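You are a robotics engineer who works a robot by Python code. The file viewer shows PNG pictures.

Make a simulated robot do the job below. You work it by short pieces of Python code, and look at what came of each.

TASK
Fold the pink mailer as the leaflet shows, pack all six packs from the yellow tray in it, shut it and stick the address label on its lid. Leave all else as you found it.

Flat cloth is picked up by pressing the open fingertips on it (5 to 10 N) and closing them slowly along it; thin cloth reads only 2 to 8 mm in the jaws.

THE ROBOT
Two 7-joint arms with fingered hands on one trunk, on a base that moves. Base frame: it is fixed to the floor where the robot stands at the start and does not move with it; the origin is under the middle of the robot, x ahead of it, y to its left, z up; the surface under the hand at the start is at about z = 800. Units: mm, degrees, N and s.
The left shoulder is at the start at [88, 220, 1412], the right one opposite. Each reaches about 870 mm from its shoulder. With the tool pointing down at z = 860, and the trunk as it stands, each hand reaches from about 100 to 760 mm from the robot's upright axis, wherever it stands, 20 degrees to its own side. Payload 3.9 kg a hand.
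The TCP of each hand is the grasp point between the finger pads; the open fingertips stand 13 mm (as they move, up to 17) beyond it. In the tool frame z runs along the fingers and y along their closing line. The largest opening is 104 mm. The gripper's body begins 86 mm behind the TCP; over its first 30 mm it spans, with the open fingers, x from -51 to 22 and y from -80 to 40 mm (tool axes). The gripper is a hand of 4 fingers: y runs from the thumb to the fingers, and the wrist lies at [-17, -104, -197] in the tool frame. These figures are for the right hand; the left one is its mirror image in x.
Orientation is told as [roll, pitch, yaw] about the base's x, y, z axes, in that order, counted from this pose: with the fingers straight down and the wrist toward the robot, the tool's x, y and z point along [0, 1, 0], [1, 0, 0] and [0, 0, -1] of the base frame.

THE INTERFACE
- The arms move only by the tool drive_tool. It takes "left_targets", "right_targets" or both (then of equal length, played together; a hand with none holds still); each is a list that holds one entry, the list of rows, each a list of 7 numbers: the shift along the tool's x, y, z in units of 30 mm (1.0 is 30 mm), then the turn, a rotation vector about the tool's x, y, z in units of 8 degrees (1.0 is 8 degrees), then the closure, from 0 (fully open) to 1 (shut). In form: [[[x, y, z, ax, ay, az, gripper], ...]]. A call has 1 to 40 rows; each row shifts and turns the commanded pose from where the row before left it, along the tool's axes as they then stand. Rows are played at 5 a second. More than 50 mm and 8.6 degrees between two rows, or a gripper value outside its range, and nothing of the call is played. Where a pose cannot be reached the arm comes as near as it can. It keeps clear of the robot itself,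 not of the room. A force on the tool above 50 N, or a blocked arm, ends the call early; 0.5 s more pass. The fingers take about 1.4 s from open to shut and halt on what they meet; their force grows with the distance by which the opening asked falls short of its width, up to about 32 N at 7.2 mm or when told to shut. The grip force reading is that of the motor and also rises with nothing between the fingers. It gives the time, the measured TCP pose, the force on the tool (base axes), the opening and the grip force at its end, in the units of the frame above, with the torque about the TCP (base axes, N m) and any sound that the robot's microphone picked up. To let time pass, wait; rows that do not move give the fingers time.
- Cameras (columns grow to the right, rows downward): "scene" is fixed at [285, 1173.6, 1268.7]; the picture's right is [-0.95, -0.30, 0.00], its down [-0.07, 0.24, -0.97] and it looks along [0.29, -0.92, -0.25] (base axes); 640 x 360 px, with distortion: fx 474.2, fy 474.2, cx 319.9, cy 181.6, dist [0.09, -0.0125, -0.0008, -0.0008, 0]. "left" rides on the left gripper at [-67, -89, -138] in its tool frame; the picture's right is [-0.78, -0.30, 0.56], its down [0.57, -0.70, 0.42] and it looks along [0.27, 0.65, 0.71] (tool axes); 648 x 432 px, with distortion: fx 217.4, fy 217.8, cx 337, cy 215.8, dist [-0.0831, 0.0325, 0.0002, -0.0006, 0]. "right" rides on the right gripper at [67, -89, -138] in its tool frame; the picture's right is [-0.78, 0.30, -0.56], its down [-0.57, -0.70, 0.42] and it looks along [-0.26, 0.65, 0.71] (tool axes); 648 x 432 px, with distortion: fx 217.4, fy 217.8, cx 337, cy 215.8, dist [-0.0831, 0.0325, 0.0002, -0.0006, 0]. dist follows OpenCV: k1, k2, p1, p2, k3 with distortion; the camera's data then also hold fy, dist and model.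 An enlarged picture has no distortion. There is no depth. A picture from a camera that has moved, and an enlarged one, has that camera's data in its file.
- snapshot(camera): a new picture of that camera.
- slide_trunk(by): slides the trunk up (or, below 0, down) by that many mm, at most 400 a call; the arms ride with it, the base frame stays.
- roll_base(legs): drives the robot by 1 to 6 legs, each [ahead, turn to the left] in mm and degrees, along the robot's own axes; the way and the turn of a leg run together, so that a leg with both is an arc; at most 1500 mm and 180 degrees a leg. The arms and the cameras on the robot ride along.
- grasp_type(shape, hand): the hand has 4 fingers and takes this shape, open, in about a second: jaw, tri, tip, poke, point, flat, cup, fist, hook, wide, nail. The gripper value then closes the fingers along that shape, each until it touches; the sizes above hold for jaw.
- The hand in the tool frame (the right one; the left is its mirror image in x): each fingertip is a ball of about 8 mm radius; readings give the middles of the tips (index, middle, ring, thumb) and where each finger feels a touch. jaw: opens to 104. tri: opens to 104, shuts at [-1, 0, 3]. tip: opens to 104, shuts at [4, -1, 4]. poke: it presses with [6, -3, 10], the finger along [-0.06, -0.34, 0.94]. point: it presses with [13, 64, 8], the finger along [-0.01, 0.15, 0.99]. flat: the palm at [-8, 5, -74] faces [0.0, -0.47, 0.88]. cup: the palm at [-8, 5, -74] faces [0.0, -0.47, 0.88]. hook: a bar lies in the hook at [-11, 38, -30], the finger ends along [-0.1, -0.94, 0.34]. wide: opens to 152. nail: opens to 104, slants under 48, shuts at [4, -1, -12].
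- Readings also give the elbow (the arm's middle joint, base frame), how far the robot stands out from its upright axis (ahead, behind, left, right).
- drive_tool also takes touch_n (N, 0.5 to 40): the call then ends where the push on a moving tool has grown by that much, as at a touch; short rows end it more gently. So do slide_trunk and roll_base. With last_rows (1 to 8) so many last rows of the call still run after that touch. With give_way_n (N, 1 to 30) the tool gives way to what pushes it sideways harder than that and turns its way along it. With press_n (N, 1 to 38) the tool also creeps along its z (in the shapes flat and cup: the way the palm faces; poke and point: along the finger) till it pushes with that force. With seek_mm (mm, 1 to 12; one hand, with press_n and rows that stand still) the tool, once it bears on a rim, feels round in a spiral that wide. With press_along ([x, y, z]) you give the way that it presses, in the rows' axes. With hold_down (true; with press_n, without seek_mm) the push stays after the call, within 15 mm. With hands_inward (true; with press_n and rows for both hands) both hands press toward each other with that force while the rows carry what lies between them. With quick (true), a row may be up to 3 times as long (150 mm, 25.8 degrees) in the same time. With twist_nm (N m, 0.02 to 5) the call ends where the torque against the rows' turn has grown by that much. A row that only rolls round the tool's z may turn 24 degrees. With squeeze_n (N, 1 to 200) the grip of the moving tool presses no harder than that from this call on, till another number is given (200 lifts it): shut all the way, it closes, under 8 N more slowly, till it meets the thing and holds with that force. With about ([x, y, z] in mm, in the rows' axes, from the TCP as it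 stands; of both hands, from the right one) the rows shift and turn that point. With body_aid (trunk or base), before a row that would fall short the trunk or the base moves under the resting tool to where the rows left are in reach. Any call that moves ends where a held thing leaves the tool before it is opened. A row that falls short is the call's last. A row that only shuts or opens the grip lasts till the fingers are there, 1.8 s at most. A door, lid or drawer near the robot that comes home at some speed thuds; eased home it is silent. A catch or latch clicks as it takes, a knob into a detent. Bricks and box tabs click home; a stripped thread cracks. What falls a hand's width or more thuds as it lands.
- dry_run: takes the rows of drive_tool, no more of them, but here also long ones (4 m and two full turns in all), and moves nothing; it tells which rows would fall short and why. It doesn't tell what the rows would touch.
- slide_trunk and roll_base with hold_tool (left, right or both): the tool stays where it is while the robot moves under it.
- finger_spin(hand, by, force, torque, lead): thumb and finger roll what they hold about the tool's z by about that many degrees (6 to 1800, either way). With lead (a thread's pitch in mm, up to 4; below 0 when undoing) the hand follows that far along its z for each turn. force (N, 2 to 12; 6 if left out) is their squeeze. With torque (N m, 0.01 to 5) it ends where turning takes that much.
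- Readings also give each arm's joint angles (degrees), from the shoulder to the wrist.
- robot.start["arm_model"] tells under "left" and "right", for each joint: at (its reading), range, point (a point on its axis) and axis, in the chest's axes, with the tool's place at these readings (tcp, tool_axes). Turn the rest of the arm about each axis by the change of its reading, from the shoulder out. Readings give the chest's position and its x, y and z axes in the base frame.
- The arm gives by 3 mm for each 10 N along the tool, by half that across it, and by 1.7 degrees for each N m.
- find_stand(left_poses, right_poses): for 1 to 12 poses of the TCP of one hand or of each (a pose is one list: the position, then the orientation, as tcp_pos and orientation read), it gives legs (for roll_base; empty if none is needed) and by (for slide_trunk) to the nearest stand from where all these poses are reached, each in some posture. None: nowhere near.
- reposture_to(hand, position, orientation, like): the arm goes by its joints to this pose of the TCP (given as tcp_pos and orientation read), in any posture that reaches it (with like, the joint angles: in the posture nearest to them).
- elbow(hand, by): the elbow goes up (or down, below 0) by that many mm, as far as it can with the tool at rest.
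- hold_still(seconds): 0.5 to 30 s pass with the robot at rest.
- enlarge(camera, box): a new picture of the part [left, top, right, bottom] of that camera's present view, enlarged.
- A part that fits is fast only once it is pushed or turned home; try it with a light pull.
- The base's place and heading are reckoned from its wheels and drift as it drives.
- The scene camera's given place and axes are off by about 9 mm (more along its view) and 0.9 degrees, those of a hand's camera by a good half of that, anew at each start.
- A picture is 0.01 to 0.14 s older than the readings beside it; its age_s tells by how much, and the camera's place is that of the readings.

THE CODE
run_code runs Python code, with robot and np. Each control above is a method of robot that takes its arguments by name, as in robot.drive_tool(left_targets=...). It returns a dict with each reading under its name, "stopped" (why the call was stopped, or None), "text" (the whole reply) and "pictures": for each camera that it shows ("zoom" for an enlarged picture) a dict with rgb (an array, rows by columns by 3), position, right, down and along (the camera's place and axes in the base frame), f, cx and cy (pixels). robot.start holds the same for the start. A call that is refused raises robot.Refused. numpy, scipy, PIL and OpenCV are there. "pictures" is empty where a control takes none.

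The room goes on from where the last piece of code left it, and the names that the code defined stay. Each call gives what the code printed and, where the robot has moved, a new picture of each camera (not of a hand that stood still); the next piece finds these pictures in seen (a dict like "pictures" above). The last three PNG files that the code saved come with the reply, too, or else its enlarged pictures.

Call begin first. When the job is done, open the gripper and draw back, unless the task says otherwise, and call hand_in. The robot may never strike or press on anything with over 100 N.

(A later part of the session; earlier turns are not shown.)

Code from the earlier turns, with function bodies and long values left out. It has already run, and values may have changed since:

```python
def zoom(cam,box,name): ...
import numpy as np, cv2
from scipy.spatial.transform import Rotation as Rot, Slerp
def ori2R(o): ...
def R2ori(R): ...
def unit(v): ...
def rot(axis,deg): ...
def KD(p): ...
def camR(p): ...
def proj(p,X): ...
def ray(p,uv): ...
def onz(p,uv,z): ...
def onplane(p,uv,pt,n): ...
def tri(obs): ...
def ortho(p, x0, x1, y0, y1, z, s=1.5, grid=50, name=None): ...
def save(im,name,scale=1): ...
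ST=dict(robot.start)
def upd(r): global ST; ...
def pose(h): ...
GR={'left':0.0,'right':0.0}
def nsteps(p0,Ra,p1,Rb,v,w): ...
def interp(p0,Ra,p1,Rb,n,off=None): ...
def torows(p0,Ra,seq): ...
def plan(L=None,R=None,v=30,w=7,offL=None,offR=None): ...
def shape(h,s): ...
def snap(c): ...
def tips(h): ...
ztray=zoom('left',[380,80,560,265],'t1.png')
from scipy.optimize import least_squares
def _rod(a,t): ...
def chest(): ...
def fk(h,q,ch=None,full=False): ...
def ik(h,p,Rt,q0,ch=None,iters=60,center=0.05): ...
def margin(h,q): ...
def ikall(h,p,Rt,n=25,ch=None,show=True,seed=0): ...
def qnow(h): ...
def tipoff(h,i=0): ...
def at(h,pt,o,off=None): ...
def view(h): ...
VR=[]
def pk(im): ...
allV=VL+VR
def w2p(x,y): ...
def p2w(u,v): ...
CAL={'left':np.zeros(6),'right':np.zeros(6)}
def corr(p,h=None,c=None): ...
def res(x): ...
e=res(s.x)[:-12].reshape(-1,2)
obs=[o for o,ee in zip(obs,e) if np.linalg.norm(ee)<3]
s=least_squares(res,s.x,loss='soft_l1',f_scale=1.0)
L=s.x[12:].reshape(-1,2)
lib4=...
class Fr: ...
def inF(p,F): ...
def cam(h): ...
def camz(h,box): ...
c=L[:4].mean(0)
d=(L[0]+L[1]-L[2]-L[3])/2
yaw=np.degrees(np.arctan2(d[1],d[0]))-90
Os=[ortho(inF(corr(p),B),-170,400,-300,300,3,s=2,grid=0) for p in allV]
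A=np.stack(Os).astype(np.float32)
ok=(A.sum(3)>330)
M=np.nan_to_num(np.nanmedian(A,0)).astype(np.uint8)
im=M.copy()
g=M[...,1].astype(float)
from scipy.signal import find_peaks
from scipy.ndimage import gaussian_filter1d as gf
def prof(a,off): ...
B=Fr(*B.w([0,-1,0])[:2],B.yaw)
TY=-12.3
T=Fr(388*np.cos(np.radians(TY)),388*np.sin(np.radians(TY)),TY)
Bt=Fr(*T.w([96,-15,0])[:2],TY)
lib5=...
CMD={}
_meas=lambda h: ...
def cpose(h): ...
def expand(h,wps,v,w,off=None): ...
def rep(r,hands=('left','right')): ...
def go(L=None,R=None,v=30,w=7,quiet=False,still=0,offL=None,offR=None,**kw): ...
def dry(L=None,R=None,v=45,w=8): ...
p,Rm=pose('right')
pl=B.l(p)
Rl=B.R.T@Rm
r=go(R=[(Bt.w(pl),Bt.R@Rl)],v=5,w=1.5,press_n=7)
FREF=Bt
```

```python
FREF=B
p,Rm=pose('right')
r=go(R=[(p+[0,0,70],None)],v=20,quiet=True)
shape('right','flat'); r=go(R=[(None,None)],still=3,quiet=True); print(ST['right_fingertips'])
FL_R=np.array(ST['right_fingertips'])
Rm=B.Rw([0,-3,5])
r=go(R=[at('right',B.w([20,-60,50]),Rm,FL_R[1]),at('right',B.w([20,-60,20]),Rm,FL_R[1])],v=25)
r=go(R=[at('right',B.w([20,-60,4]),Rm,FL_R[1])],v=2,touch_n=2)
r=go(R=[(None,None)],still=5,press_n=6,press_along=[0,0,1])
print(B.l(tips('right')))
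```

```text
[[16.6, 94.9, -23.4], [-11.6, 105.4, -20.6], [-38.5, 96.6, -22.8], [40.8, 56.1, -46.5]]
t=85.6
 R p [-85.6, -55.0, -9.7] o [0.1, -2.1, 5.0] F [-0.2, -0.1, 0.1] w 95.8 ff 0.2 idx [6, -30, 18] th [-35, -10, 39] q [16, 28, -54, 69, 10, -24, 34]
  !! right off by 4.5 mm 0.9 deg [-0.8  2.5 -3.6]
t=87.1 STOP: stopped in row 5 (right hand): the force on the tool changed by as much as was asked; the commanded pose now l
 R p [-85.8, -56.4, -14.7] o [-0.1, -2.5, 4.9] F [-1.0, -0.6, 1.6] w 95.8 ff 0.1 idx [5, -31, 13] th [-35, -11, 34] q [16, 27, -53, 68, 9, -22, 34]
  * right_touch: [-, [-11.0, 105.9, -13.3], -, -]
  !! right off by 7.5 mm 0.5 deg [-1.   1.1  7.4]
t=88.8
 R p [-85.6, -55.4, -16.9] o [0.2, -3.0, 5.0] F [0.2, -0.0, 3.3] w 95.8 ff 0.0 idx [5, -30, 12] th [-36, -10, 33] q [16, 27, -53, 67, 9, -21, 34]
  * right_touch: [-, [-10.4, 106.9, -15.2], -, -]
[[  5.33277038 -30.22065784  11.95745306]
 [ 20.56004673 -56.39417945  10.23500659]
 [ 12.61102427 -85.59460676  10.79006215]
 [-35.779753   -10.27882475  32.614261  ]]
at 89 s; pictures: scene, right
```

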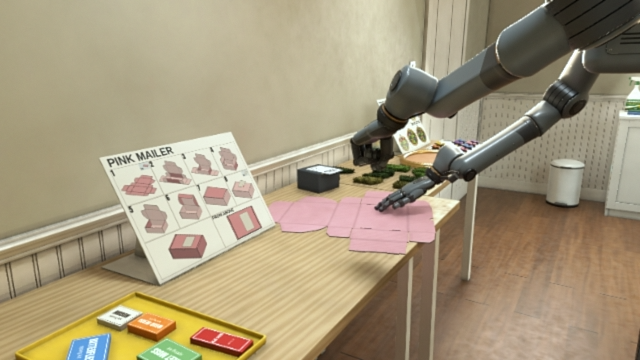

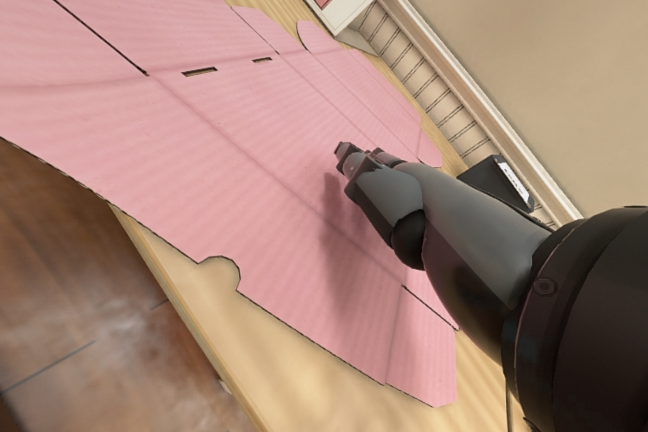

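```python
Bh=Fr(*(B.o+Bt.o)[:2]/2,(B.yaw+Bt.yaw)/2)
p,Rm=pose('right'); pl=B.l(p); Rl=B.R.T@Rm
r=go(R=[(Bh.w(pl),Bh.R@Rl)],v=5,w=1.5,press_n=7,press_along=[0,0,1])
pL=cam('left'); ortho(inF(pL,B),-200,400,-300,330,3,s=1.4,grid=50,name='z1.png');
```

```text
t=91.7
 R p [-111.4, -5.1, -18.8] o [0.1, -3.8, -4.9] F [1.0, -1.2, 8.0] w 95.8 ff 0.0 idx [-18, 4, 11] th [-55, 31, 31] q [4, 16, -42, 71, -16, -28, 45]
  * right_touch: [-, [-10.2, 105.5, -14.9], -, -]
  !! right off by 3.5 mm 0.8 deg [ 2.5 -1.5 -1.9]
at 92 s; pictures: scene, right, z1.png
```

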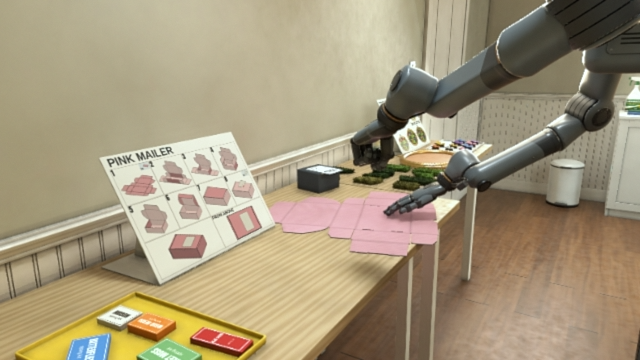

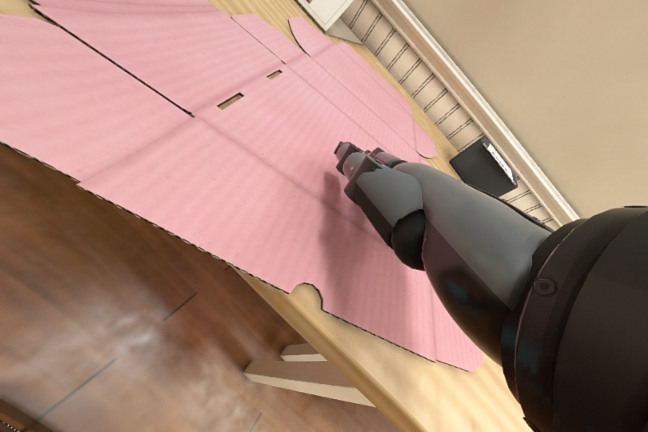

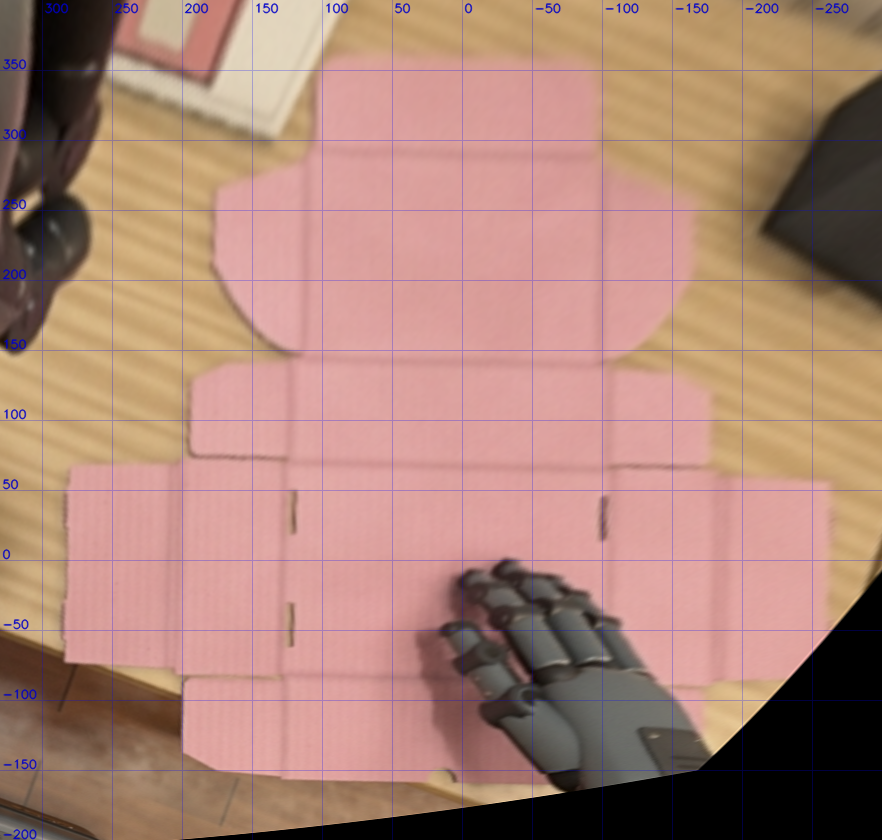

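```python
B=Fr(*B.w([-8,10.5,0])[:2],B.yaw-1.2); FREF=B; print(B)
p,Rm=pose('right')
r=go(R=[(p+[0,0,90],None)],v=20,quiet=True)
shape('right','jaw')
r=go(R=[(B.w([15,-45,110]),B.Rw([0,0,65])),(B.w([15,-45,26]),rot(B.Rw([0,0,65])[:,0],-1.0)@B.Rw([0,0,65]))],v=30,still=1)
r=go(R=[(B.w([15,-45,8]),None)],v=2,touch_n=2,quiet=2)
r=go(R=[(None,None)],still=6,press_n=12,hold_down=True)
print('table edge in B',B.l(T.w([[0,100,0],[0,0,0],[0,-100,0]])))
shape('left','point')
IP={'left':np.array([-12.7,63.3,-0.8]),'right':np.array([12.7,63.3,-0.8])}
Rm=B.Rw([0,-45,-15])
dry(L=[at('left',B.w([-190,110,150]),Rm,IP['left']),at('left',B.w([-175,100,-15]),Rm,IP['left'])])
ikall('left',*at('left',B.w([-175,100,-15]),Rm,IP['left']),n=12);
```

```text
Fr(509.5,-175.4,6.14)
t=97.1
 R p [12.9, -42.9, 70.9] o [1.5, 0.2, 65.0] F [0.6, -0.2, 0.3] w 96.4 ff 0.1 idx [27, 15, 69] th [-12, -97, 70] q [55, 10, -44, 20, 91, -59, -86]
  * right hand out of reach, approached as far as the arm can: row 12 (row 12: the arm is stretched; short by 24.0 mm and 0.0 degrees)
  !! right off by 45.0 mm 1.9 deg [-2.1  2.1 44.9]
t=98.8
 R p [12.3, -43.1, 65.9] o [1.2, 0.4, 64.9] F [0.6, 0.5, 0.1] w 96.4 ff 0.1 idx [27, 15, 63] th [-13, -97, 65] q [55, 10, -44, 20, 91, -58, -86]
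  * right hand out of reach, approached as far as the arm can: row 1 (row 1: the arm is stretched; short by 0.0 mm and 0.0 degrees)
table edge in B [[ -88.09302025  201.04920158    0.        ]
 [-119.72606496  106.18429509    0.        ]
 [-151.35910967   11.31938861    0.        ]]
left hand would fall short: row 2 (row 2: the arm would meet the robot's body; short by 16.0 mm and 0.0 degrees; the last pose is in reach with the trunk moved by -50.0 mm; with body_aid the robot looks for a place from which the rows are in reach)
left fingertips at the last pose, as now bent (base frame): [[326.0, -95.0, 787.0], [244.0, -58.0, 772.0], [241.0, -39.0, 773.0], [285.0, -95.0, 782.0]]
    [ -1 -10 -63  32  74  73 -41] margin 13 elbow [  49.  126. 1122.]
at 101 s; pictures: scene, right, left
```

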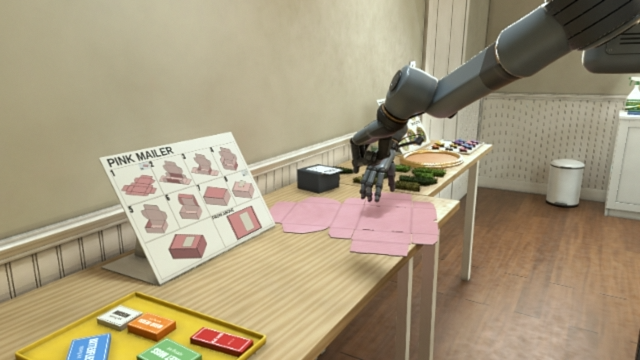

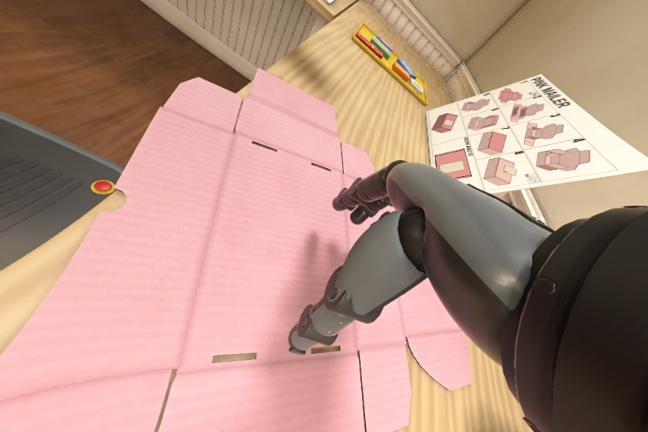

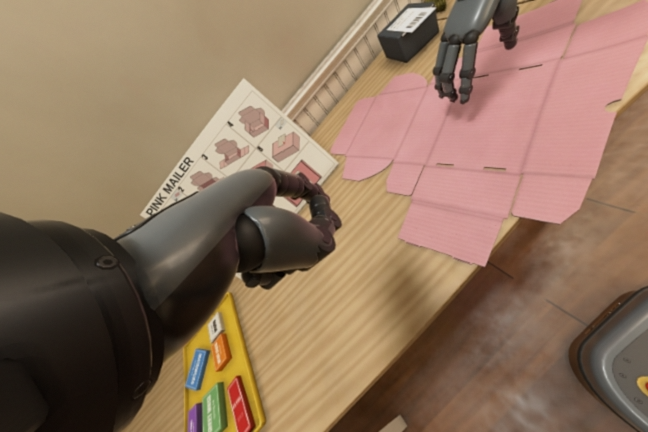

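```python
def bestq(h,p,Rm,ch=None,seeds=None):
    best=None
    for q0 in seeds or ([20,50,-50,95,30,-40,20],[30,40,-60,80,80,-50,-60],[10,30,-50,90,-15,-50,65],[10,40,-40,90,0,30,0]):
        q,e,a=ik(h,p,Rm,q0,ch,iters=40)
        if e<2 and a<1 and (best is None or margin(h,q)>margin(h,best)): best=q
    return best
c0,C0=chest();print(c0)
tests=[('right',B.w([15,-45,14]),B.Rw([0,0,65])),('right',B.w([15,-45,14]),B.Rw([0,0,90])),('right',B.w([150,-120,60]),B.Rw([0,-30,90])),('right',B.w([0,-200,20]),B.Rw([0,-30,90])),('right',B.w([0,0,150]),B.Rw([0,0,0])),
 ('left',*at('left',B.w([-175,100,-15]),B.Rw([0,-45,-30]),IP['left'])),('left',B.w([15,45,14]),B.Rw([0,0,-90])),('left',B.w([150,120,60]),B.Rw([0,-30,-90])),('left',B.w([0,200,20]),B.Rw([0,-30,-90])),('left',B.w([0,0,150]),B.Rw([0,0,0]))]
for dxy in([0,0],[0,-100],[0,-200]):
  for dz in(-100,-200,-300):
    ch=(c0+[*dxy,dz],rot([0,0,1],12)@C0 if dxy[1] else C0)
    out=[]
    for h,p,Rm in tests:
        q=bestq(h,p,Rm,ch); out.append(-1 if q is None else int(margin(h,q)))
    print(dxy,dz,out)
```

```text
[-5.9200e+01  1.2000e+00  1.4016e+03]
[0, 0] -100 [49, -1, -1, -1, 42, 34, 50, -1, 66, 24]
[0, 0] -200 [56, 37, -1, -1, 32, 49, 57, 49, 55, 13]
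[0, 0] -300 [49, 41, -1, -1, 28, 29, 49, 53, 42, 15]
[0, -100] -100 [65, 52, -1, -1, 36, 41, 46, -1, 48, 27]
[0, -100] -200 [52, 55, -1, -1, 26, 41, 56, -1, 64, 18]
[0, -100] -300 [43, 54, -1, 22, 22, 24, 52, 38, 57, 21]
[0, -200] -100 [54, 43, -1, -1, 36, 47, 58, -1, 33, 29]
[0, -200] -200 [55, 53, -1, 31, 28, 25, 56, -1, 51, 21]
[0, -200] -300 [46, 48, -1, 38, 29, 21, 47, 27, 54, 25]
at 101 s; pictures: none, as the robot has not moved
```

```python
r=go(R=[(B.w([0,-80,290]),B.Rw([0,0,50]))],L=[(pose('left')[0]+[0,0,90],None)],v=30,quiet=True)
r=upd(robot.slide_trunk(by=-180));CMD.clear();rep(r);print(ST['chest position'])
Rh=B.Rw([0,0,60]); Rh=rot(Rh[:,0],-1.0)@Rh
r=go(R=[(B.w([15,-45,26]),Rh)],v=25,still=1)
r=go(R=[(B.w([15,-45,8]),None)],v=2,touch_n=2,quiet=2)
r=go(R=[(None,None)],still=6,press_n=12,hold_down=True)
Rm=B.Rw([0,-45,-25])
dry(L=[at('left',B.w([-190,110,150]),Rm,IP['left']),at('left',B.w([-175,100,-15]),Rm,IP['left'])])
```

```text
t=107.7
 L p [9.9, 356.7, 129.3] o [0.1, 0.0, -36.2] F [0.3, -0.1, 0.3] w 96.0 ff 0.1 idx [53, 309, 129] th [24, 325, 155] q [8, 94, -33, 132, 48, -38, 45]
 R p [-1.1, -79.1, 109.8] o [-0.2, 0.0, 50.1] F [0.3, 0.4, 1.0] w 96.4 ff 0.0 idx [28, -26, 107] th [-39, -125, 109] q [43, 46, -41, 92, 80, -64, -31]
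[-59.7, 0.1, 1223.1]
t=109.2
 R p [15.9, -44.6, 26.1] o [0.2, -1.1, 59.9] F [0.5, -0.4, 0.1] w 96.4 ff 0.1 idx [35, 12, 25] th [-14, -97, 24] q [45, 34, -45, 75, 83, -62, -49]
t=113.4
 R p [16.6, -44.0, 13.2] o [-0.4, -2.0, 60.0] F [-3.3, -1.4, 12.4] w 94.3 ff 0.0 idx [36, 13, 13] th [-14, -97, 10] q [44, 33, -45, 73, 83, -60, -51]
  * right_touch: [-, [-9.3, 62.7, 12.1], -, [1.0, -60.9, 7.6]]
every row is in reach
at 114 s; pictures: scene, right, left
```

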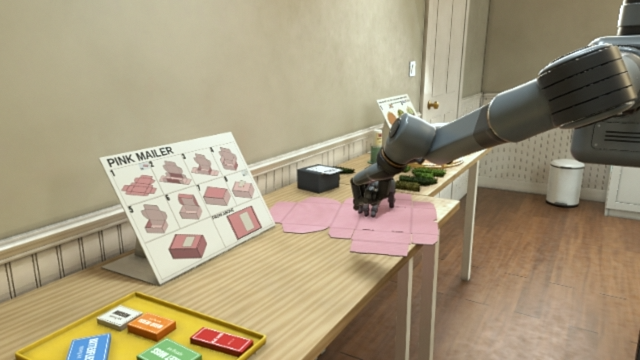

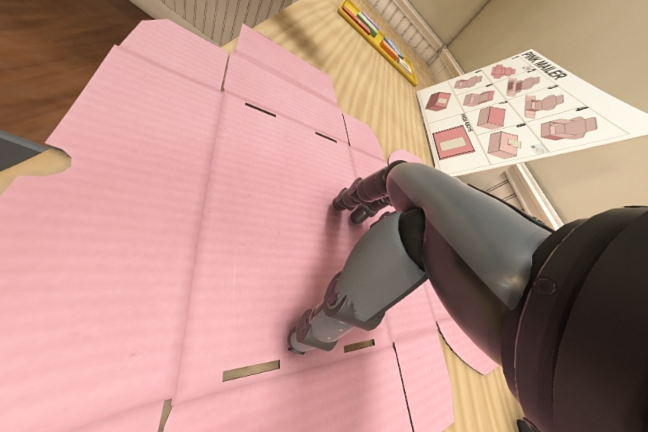

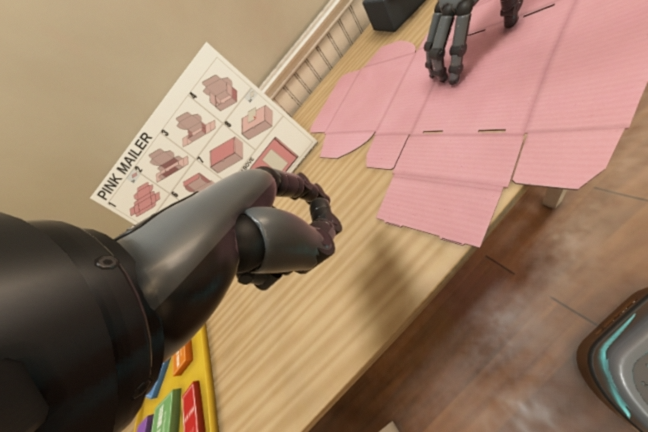

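```python
Rm=B.Rw([0,-45,-25])
def fw(th,r=58,y=102,d=10):
    t=np.radians(th); return B.w([-76-r*np.cos(t)-d*np.sin(t),y,1.5+r*np.sin(t)-d*np.cos(t)])
A=lambda p,R_=None:at('left',p,Rm if R_ is None else R_,IP['left'])
r=go(L=[A(B.w([-195,125,120])),A(B.w([-185,115,-20]))],v=25)
r=go(L=[A(B.w([-138,102,-20]))],v=8,touch_n=6)
for th in(10,30,50):
    r=go(L=[A(fw(th,r=60))],v=5,still=3)
```

```text
t=120.5
 L p [-218.2, 144.3, -64.6] o [-0.0, -44.9, -24.7] F [-0.7, 0.2, 0.0] w 96.0 ff 0.1 idx [-183, 114, -20] th [-223, 127, -25] q [-15, 27, -62, 88, -104, -57, 125]
  * right_touch: [-, [-9.5, 63.1, 11.7], -, [3.7, -63.8, 9.1]]
t=123.0
 L p [-172.4, 132.4, -64.3] o [0.1, -44.9, -24.8] F [-0.7, -0.3, -1.1] w 96.0 ff 0.1 idx [-138, 102, -20] th [-177, 115, -25] q [-11, 26, -60, 86, -101, -53, 124]
  * left_touch: [[-11.2, 66.1, -27.1], -, -, -]
  * right_touch: [-, [-9.7, 63.0, 11.5], -, [4.4, -64.6, 8.2]]
t=124.9
 L p [-170.7, 132.3, -42.7] o [-0.0, -44.9, -24.7] F [-0.9, -0.4, -2.6] w 96.0 ff 0.1 idx [-135, 102, 2] th [-176, 115, -3] q [-12, 27, -59, 91, -99, -52, 120]
  * left_touch: [[-11.3, 65.4, -24.6], -, -, -]
  * right_touch: [-, [-9.1, 63.2, 12.3], -, [4.0, -64.2, 8.8]]
t=126.9
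 L p [-165.2, 131.9, -22.9] o [-0.1, -44.9, -24.7] F [-1.4, 0.4, -4.0] w 96.0 ff 0.0 idx [-132, 101, 21] th [-170, 115, 17] q [-13, 28, -58, 95, -97, -50, 117]
  * left_touch: [[-10.8, 67.0, -23.4], -, -, -]
  * right_touch: [-, [-6.8, 63.0, 12.1], -, [5.1, -64.2, 8.8]]
t=129.0
 L p [-158.1, 133.2, -3.0] o [-0.1, -44.9, -24.7] F [-2.6, -0.0, -4.9] w 96.0 ff 0.0 idx [-124, 102, 41] th [-163, 116, 37] q [-14, 29, -56, 99, -95, -49, 113]
  * left_touch: [[-9.5, 70.4, -3.2], -, -, -]
  * right_touch: [-, [-7.0, 63.2, 12.1], -, [3.4, -64.2, 8.9]]
at 129 s; pictures: scene, right, left
```

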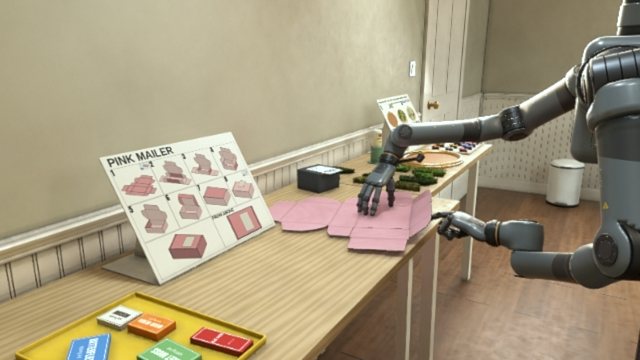

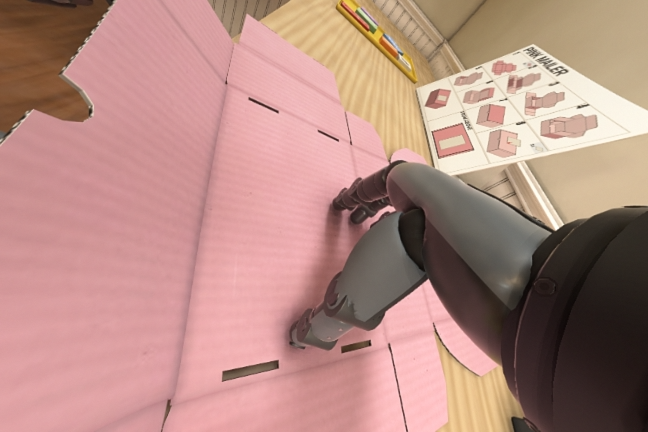

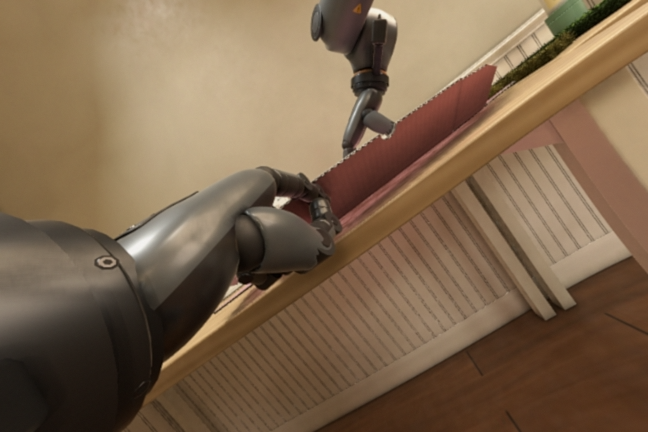

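```python
zoom('scene',[320,165,480,265],'z1.png');zoom('left',[280,50,520,260],'z2.png')
r=upd(robot.hold_still(seconds=2));rep(r)
```

```text
t=133.7
 L p [-158.1, 133.0, -3.1] o [-0.0, -44.8, -24.7] F [-0.7, 1.3, -3.4] w 96.0 ff 0.0 idx [-124, 103, 42] th [-163, 116, 36] q [-14, 29, -56, 99, -94, -49, 113]
 R p [18.6, -44.5, 16.2] o [-0.1, -1.2, 59.5] F [-1.2, -0.1, 11.4] w 90.9 ff 0.1 idx [38, 12, 15] th [-12, -93, 14] q [45, 33, -46, 73, 82, -61, -50]
  * left_touch: [[-8.7, 69.7, -2.3], -, -, -]
  * right_touch: [-, [-7.1, 63.5, 11.8], -, [3.3, -64.7, 8.9]]
at 134 s; pictures: scene, z1.png, z2.png
```

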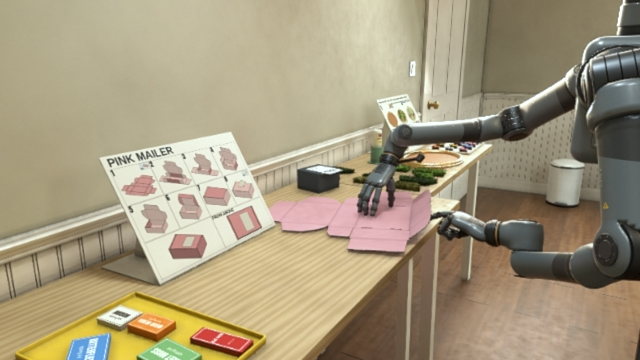

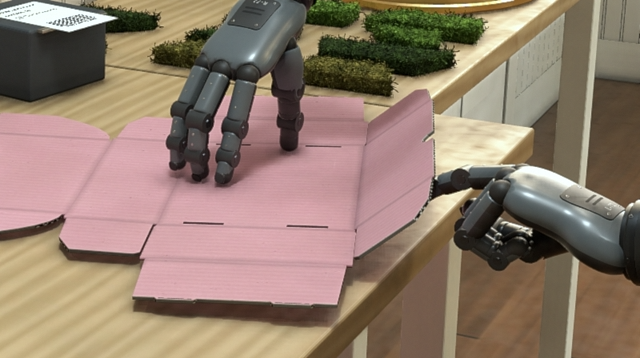

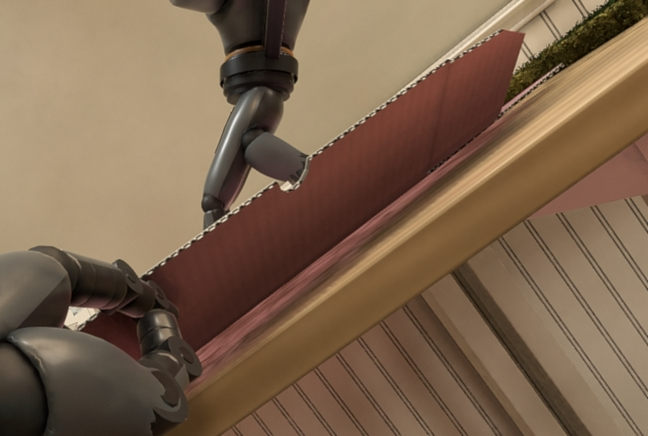

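```python
for th,y in((65,75),(80,45),(90,30),(100,25)):
    r=go(L=[A(fw(th,r=57,y=y))],v=6,still=3)
z1=zoom('scene',[320,165,480,265],'z1.png')
r=go(L=[A(B.w([-125,25,58]))],v=6,still=3)
z2=zoom('scene',[320,165,480,265],'z2.png')
```

```text
t=137.8
 L p [-143.6, 106.0, 3.8] o [-0.1, -44.9, -24.8] F [-3.1, 1.9, -3.1] w 96.0 ff 0.0 idx [-109, 76, 48] th [-149, 89, 43] q [-11, 24, -56, 97, -92, -48, 109]
  * left_touch: [[-10.0, 69.6, 6.1], -, -, -]
  * right_touch: [-, [-8.4, 62.5, 12.1], -, [4.2, -62.4, 8.8]]
t=140.2
 L p [-129.0, 73.3, 12.7] o [-0.2, -45.3, -24.8] F [-2.7, 0.9, 0.5] w 0.0 ff 0.0 idx [-94, 42, 58] th [-134, 56, 52] q [-8, 19, -56, 93, -91, -47, 106]
  * left_touch: [[-9.2, 70.5, 5.2], -, -, -]
  * right_touch: [-, [-9.8, 63.1, 12.6], -, [3.8, -61.6, 8.7]]
  !! left off by 3.2 mm 0.3 deg [ 1.4 -1.8  2.1]
t=141.9
 L p [-120.5, 60.4, 14.2] o [-0.1, -45.3, -24.8] F [-4.0, 1.6, -1.4] w 96.2 ff 0.1 idx [-86, 30, 58] th [-126, 43, 54] q [-6, 16, -55, 91, -90, -46, 104]
  * left_touch: [[-9.2, 69.0, 6.2], -, -, -]
  * right_touch: [-, [-9.9, 63.3, 12.0], -, [4.4, -62.3, 8.6]]
t=143.5
 L p [-112.1, 54.0, 15.8] o [-0.1, -45.3, -24.9] F [-3.8, 0.7, -0.1] w 0.0 ff 0.1 idx [-77, 23, 61] th [-117, 37, 55] q [-5, 15, -54, 90, -89, -46, 104]
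  * left_touch: [[-8.5, 70.7, 4.9], -, -, -]
  * right_touch: [-, [-9.9, 63.5, 13.6], -, [4.0, -61.4, 9.3]]
  !! left off by 2.5 mm 0.3 deg [-1.4 -1.2  1.8]
t=146.3
 L p [-158.6, 56.0, 13.3] o [0.0, -45.0, -24.7] F [-0.6, 0.2, 0.5] w 0.0 ff 0.0 idx [-124, 25, 58] th [-164, 39, 53] q [-10, 16, -58, 92, -92, -50, 104]
  * right_touch: [-, [-10.0, 62.8, 12.4], -, [4.2, -61.5, 9.2]]
at 146 s; pictures: scene, right, left, z1.png, z2.png
```

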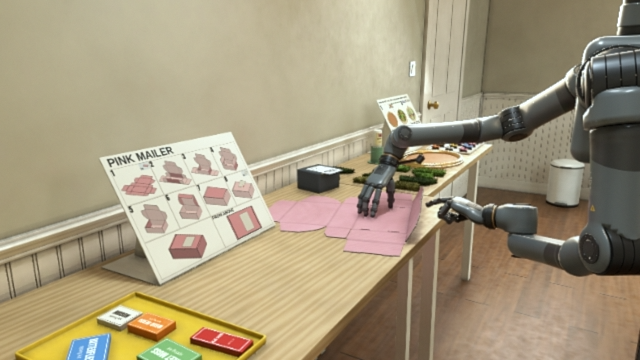

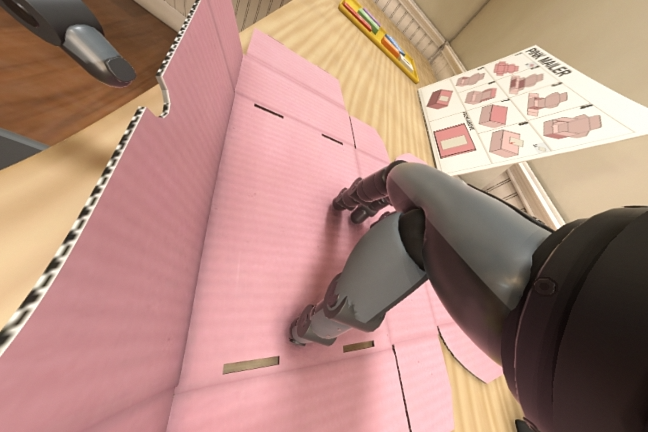

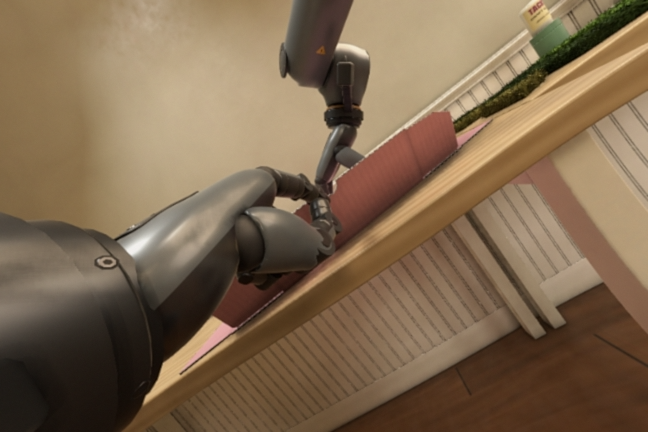

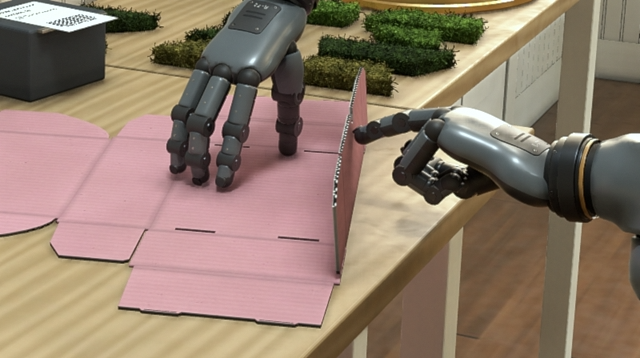

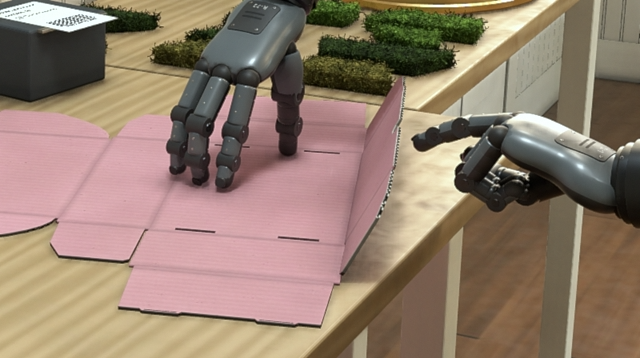

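```python
lib6=r'''
def _m(poly): return [(x,-y) for x,y in poly]
_earF=[(-80,114),(-80,183),(-83,186),(-133,186),(-145,162),(-148,114)]
_earB=[(80,114),(80,183),(83,186),(132,186),(145,162),(148,114)]
_lf=[(153,106.5),(158,124),(171,142),(191,158),(217,172),(270,172),(292,106.5)]
_so=[(-76,117.5),(-77,192.5),(77,192.5),(76,117.5)]
_br=[(-73,192.5),(-73,199.5),(73,199.5),(73,192.5)]
_si=[(-73,199.5),(-70,271.5),(-54,271.5),(-52,275),(-29,275),(-27,271.5),(27,271.5),(29,275),(52,275),(54,271.5),(70,271.5),(73,199.5)]
# name: parent, hinge point, axis (positive = fold up), polygon
PAN={'base':(None,None,None,[(-76,-117.5),(-76,117.5),(76,117.5),(76,-117.5)]),
 'f':('base',(-76,0),(0,1),[(-76,-114),(-76,114),(-151,114),(-151,11),(-141,6),(-141,-6),(-151,-11),(-151,-114)]),
 'b':('base',(76,0),(0,-1),[(76,-114),(76,114),(150,114),(150,-114)]),
 'lid':('b',(150,0),(0,-1),[(150,-106.5),(150,106.5),(300,106.5),(300,-106.5)]),
 'tuck':('lid',(300,0),(0,-1),[(300,-101),(300,101),(352,101),(363,96),(368,85),(368,-85),(363,-96),(352,-101)]),
 'lfL':('lid',(0,106.5),(1,0),_lf),'lfR':('lid',(0,-106.5),(-1,0),_m(_lf)),
 'eFL':('f',(0,114),(1,0),_earF),'eFR':('f',(0,-114),(-1,0),_m(_earF)),
 'eBL':('b',(0,114),(1,0),_earB),'eBR':('b',(0,-114),(-1,0),_m(_earB)),
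 'sL':('base',(0,117.5),(1,0),_so),'sR':('base',(0,-117.5),(-1,0),_m(_so)),
 'brL':('sL',(0,192.5),(1,0),_br),'brR':('sR',(0,-192.5),(-1,0),_m(_br)),
 'inL':('brL',(0,199.5),(1,0),_si),'inR':('brR',(0,-199.5),(-1,0),_m(_si))}
SLOTS=[[(sx*25,sy*109.5),(sx*57,sy*109.5),(sx*57,sy*114),(sx*25,sy*114)] for sx in(1,-1) for sy in(1,-1)]
HZ=1.5
def ptf(S,name):
    par,hp,ax,_=PAN[name]
    if par is None: return np.eye(3),np.zeros(3)
    Rp,tp=ptf(S,par); Rh=_rod(np.array([*ax,0.]),np.radians(S.get(name,0))); h=np.array([*hp,HZ])
    return Rp@Rh,tp+Rp@(h-Rh@h)
def pp(S,name,xy,off=0):
    """point of a panel (flat coords; off from the mid-plane, + = inner face) in the box frame"""
    Rm,t=ptf(S,name); xy=np.array(xy,float)
    return np.concatenate([xy,np.full(xy.shape[:-1]+(1,),HZ+off)],-1)@Rm.T+t
def FB(S): return Fr(S['x'],S['y'],S['yaw'])
def overlay(p,S,name=None,scale=1.5,only=None,extra=None):
    im=cv2.resize(p['rgb'],None,fx=scale,fy=scale,interpolation=cv2.INTER_CUBIC); ov=im.copy(); F=FB(S)
    polys=[(n,PAN[n][3],0) for n in PAN if only is None or n in only]+[('base',s,1.5) for s in SLOTS]
    for n,poly,off in polys:
        P=np.array(poly+[poly[0]],float); P=np.concatenate([np.linspace(P[i],P[i+1],6) for i in range(len(P)-1)])
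        uv=proj(p,F.w(pp(S,n,P,off)))
        for a,b in zip(uv[:-1],uv[1:]):
            if max(np.abs(a).max(),np.abs(b).max())<1500: cv2.line(ov,tuple(np.round(((a+.5)*scale-.5)*16).astype(int)),tuple(np.round(((b+.5)*scale-.5)*16).astype(int)),(0,255,255) if n in('base','lid') else (0,80,255),1,cv2.LINE_AA,4)
    if extra is not None:
        for a in proj(p,extra): cv2.circle(ov,tuple(np.round((a+.5)*scale-.5).astype(int).tolist()),3,(0,255,0),1)
    im=cv2.addWeighted(ov,0.7,im,0.3,0)
    if name: save(im,name)
    return im
def fitS(S,obs,keys,show=True):
    """obs: (picture, panel, flat xy, pixel[, off])"""
    def f(x):
        S2=dict(S); S2.update(zip(keys,x)); F=FB(S2)
        e=[]
        for o in obs:
            X=F.w(pp(S2,o[1],o[2],o[4] if len(o)>4 else 0)); e.append((proj(o[0],X)[0]-o[3])*np.linalg.norm(X-o[0]['position'])/o[0]['f'])
        return np.concatenate(e)
    s=least_squares(f,[S.get(k,0) for k in keys],loss='soft_l1',f_scale=2); S2=dict(S); S2.update(zip(keys,map(float,s.x)))
    if show: print({k:round(S2[k],1) for k in keys},'res mm',np.round(np.linalg.norm(f(s.x).reshape(-1,2),axis=1),1))
    return S2
'''
open('lib6.py','w').write(lib6); exec(lib6)
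S={'x':B.o[0],'y':B.o[1],'yaw':B.yaw,'f':70}
pR=cam('right')
ortho(inF(pR,B),-100,200,-200,300,3,s=2,grid=25,name='z1.png')
S0={'x':518.8,'y':-184.8,'yaw':7.34}
overlay(corr(VR[2]),S0,'z2.png')
save(robot.start['pictures']['scene']['rgb'][150:270,260:470],'z3.png',5)
```

```text
at 148 s; pictures: z1.png, z2.png, z3.png
```

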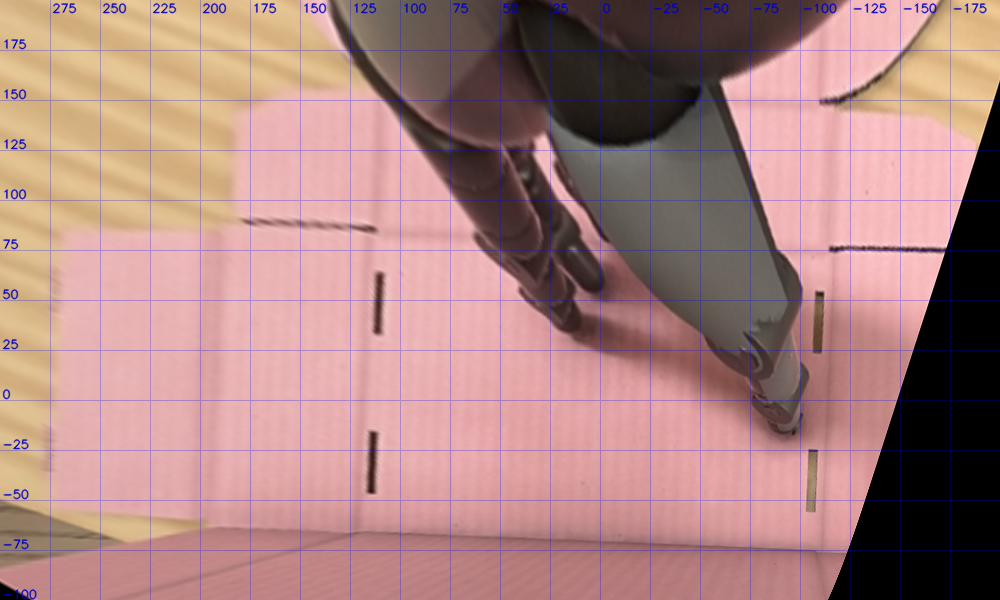

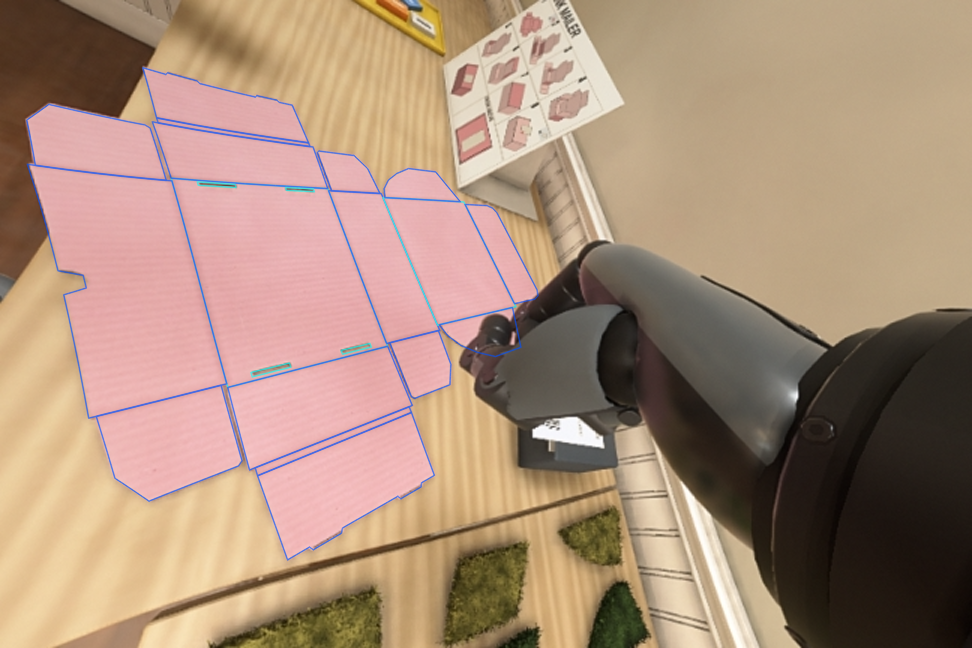

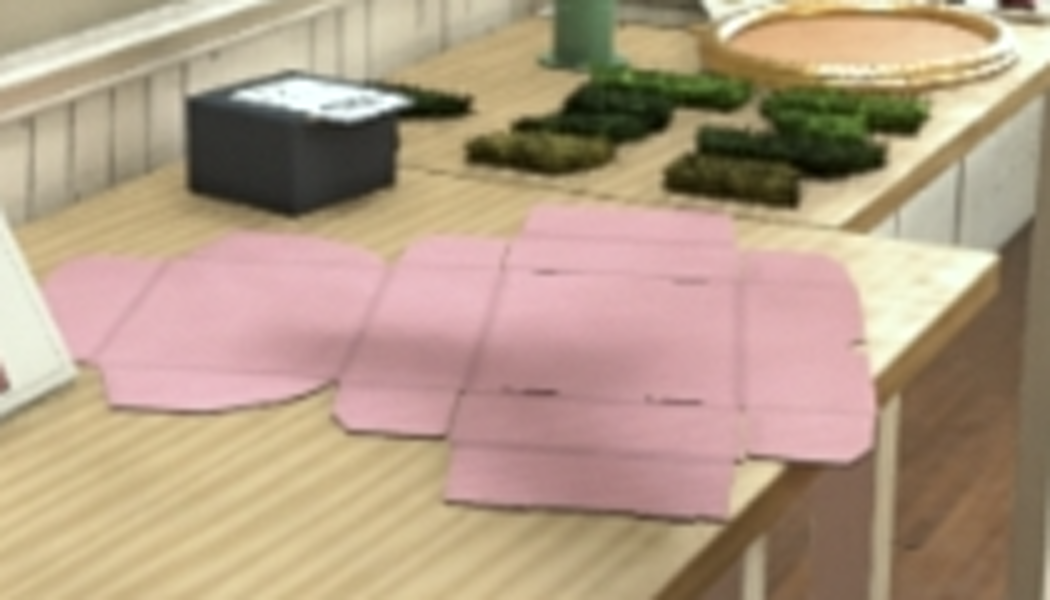

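```python
ps0=dict(robot.start['pictures']['scene']);ps0['hand']='scene'; F0=FB(S0)
cr=lambda u,v:np.array([260+(u+.5)/5-.5,150+(v+.5)/5-.5])
SO=[(ps0,F0.w([*xy,3]),cr(*uv)) for xy,uv in [((70,271.5),(446,498)),((-70,271.5),(728,517)),((70,-271.5),(531,205)),((-70,-271.5),(730,213)),((270,172),(108,405)),((132,186),(345,431)),((41,111.7),(531,391)),((-41,111.7),(674,401)),((41,-111.7),(550,271)),((-41,-111.7),(692,281)),((-141,0),(852,343))]]
z1['hand']=z2['hand']='scene'
SO+=[(z2,tips('left')[0],np.array([421,142])),(z2,tips('right')[3],np.array([288,146])),(z2,tips('right')[0],np.array([224,181]))]
ztray['hand']='left'; zt=corr(ztray)
tc=onz(zt,[[521,15],[462,420]],812); print(tc)
SO+=[(ps0,tc[0],np.array([135.3,293])),(ps0,tc[1],np.array([265,336.5]))]
def f(c): return np.r_[np.concatenate([(proj(corr(p,c=c),X)[0]-uv)*np.linalg.norm(X-p['position'])/p['f'] for p,X,uv in SO]),c[:3]/[6,6,12],c[3:]/0.9]
s=least_squares(f,np.zeros(6),loss='soft_l1'); print(s.x,np.round(f(s.x)[:-6].reshape(-1,2),1).tolist()); CAL['scene']=s.x
def slotfit(F,pts):
    M=np.array([p[0] for p in pts],float); Q=np.array([p[1] for p in pts],float)
    a=M-M.mean(0); b=Q-Q.mean(0); ang=np.arctan2((a[:,0]*b[:,1]-a[:,1]*b[:,0]).sum(),(a*b).sum())
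    c=Q.mean(0)-rot([0,0,1],np.degrees(ang))[:2,:2]@M.mean(0); return Fr(*F.w([*c,0])[:2],F.yaw+np.degrees(ang))
B=slotfit(B,[((41,111.7),(48.5,110.5)),((-41,111.7),(-31,113.7)),((41,-111.7),(39,-109)),((-41,-111.7),(-40,-105.5))]);FREF=B;print(B)
S.update(x=B.o[0],y=B.o[1],yaw=B.yaw)
S=fitS(S,[(corr(z2),'f',(-133,-186),(403,76)),(pR,'f',(-151,-11),(138,107)),(pR,'f',(-151,11),(161,72))],['f'])
S1=fitS(S,[(corr(z1),'f',(-133,-186),(362,68))],['f'])
overlay(corr(z2),S,'z1.png');overlay(pR,S,'z2.png');
```

```text
[[908.11105785 452.01366023 812.        ]
 [593.72350855 521.03852437 812.        ]]
[-4.02511019 -6.94290283 -7.98321619  0.37420036  0.12005881 -0.22412711] [[-0.1, -0.3], [-0.1, -0.2], [1.8, 0.1], [0.4, 0.6], [1.9, -0.0], [3.2, -1.3], [-0.8, 0.1], [1.2, -0.7], [5.2, 1.5], [-5.0, -0.9], [-0.8, 0.9], [-0.1, -0.4], [-1.7, 0.9], [-2.1, -1.8], [-1.3, 0.2], [0.2, 0.5]]
Fr(513.3,-172.6,3.73)
{'f': 64.1} res mm [8.3 3.2 2.2]
{'f': 95.4} res mm [4.1]
at 148 s; pictures: z1.png, z2.png
```

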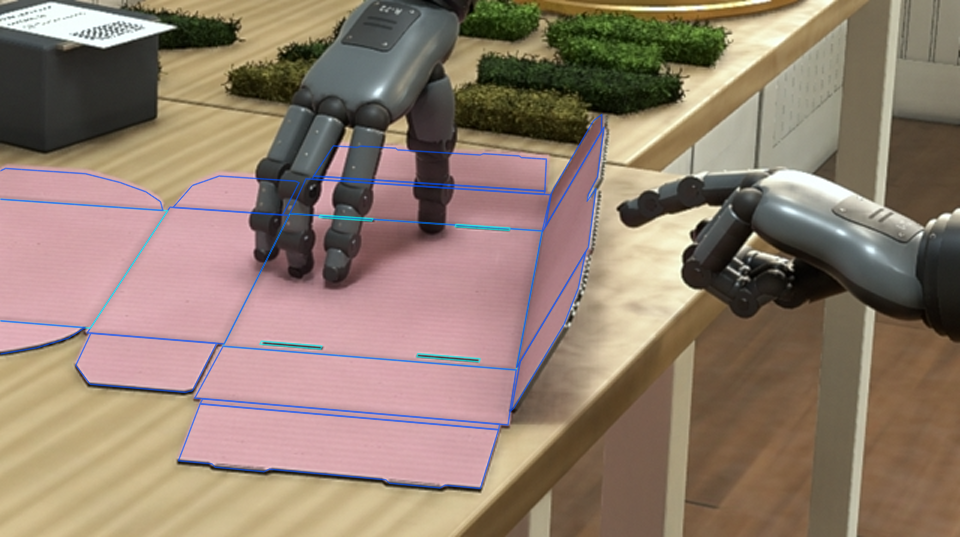

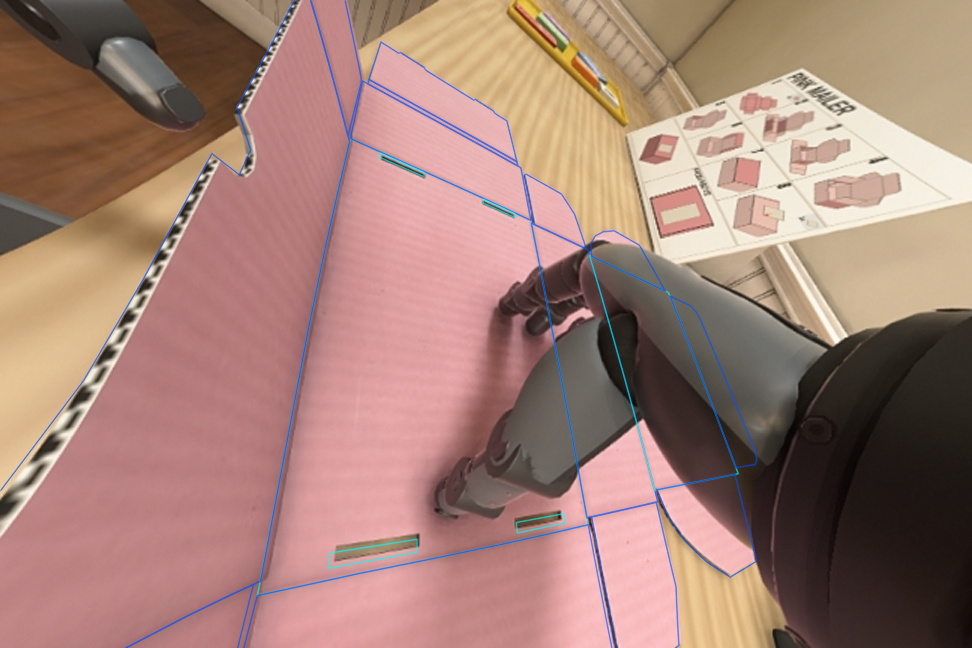

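```python
Rm=B.Rw([0,-45,-25])
r=go(L=[A(B.w([-122,-30,52]))],v=15,quiet=True)
r=go(L=[A(fw(th,r=55,y=-30,d=12)) for th in(70,85,100,110,119)],v=6,still=4)
z1=camz('scene',[320,165,480,265]); p1=cam('right')
r=go(L=[A(fw(100,r=55,y=-30,d=12)),A(B.w([-115,-30,58]))],v=6,still=3)
z2=camz('scene',[320,165,480,265]); p2=cam('right')
overlay(p1,dict(S,f=118),'z1.png');overlay(p2,dict(S,f=88),'z2.png');overlay(z2,dict(S,f=88),'z3.png');
```

```text
t=155.9
 L p [-95.2, -2.0, 12.6] o [-0.1, -45.5, -25.2] F [-2.1, -1.0, 0.6] w 0.0 ff 0.1 idx [-61, -33, 59] th [-101, -19, 52] q [2, 9, -54, 81, -88, -43, 105]
  * left_touch: [[-9.5, 70.9, 5.2], -, -, -]
  * right_touch: [-, [-9.9, 62.9, 12.2], -, [4.2, -62.6, 9.0]]
  !! left off by 3.4 mm 0.6 deg [-0.6 -2.1  2.5]
t=159.3
 L p [-148.8, -0.2, 13.1] o [-0.2, -45.1, -24.8] F [-0.6, -1.2, -1.0] w 0.0 ff 0.1 idx [-114, -30, 58] th [-154, -17, 53] q [-4, 10, -58, 85, -91, -47, 103]
  * right_touch: [-, [-10.3, 63.0, 12.3], -, [3.8, -63.5, 8.3]]
at 160 s; pictures: scene, left, z1.png, z2.png, z3.png
```

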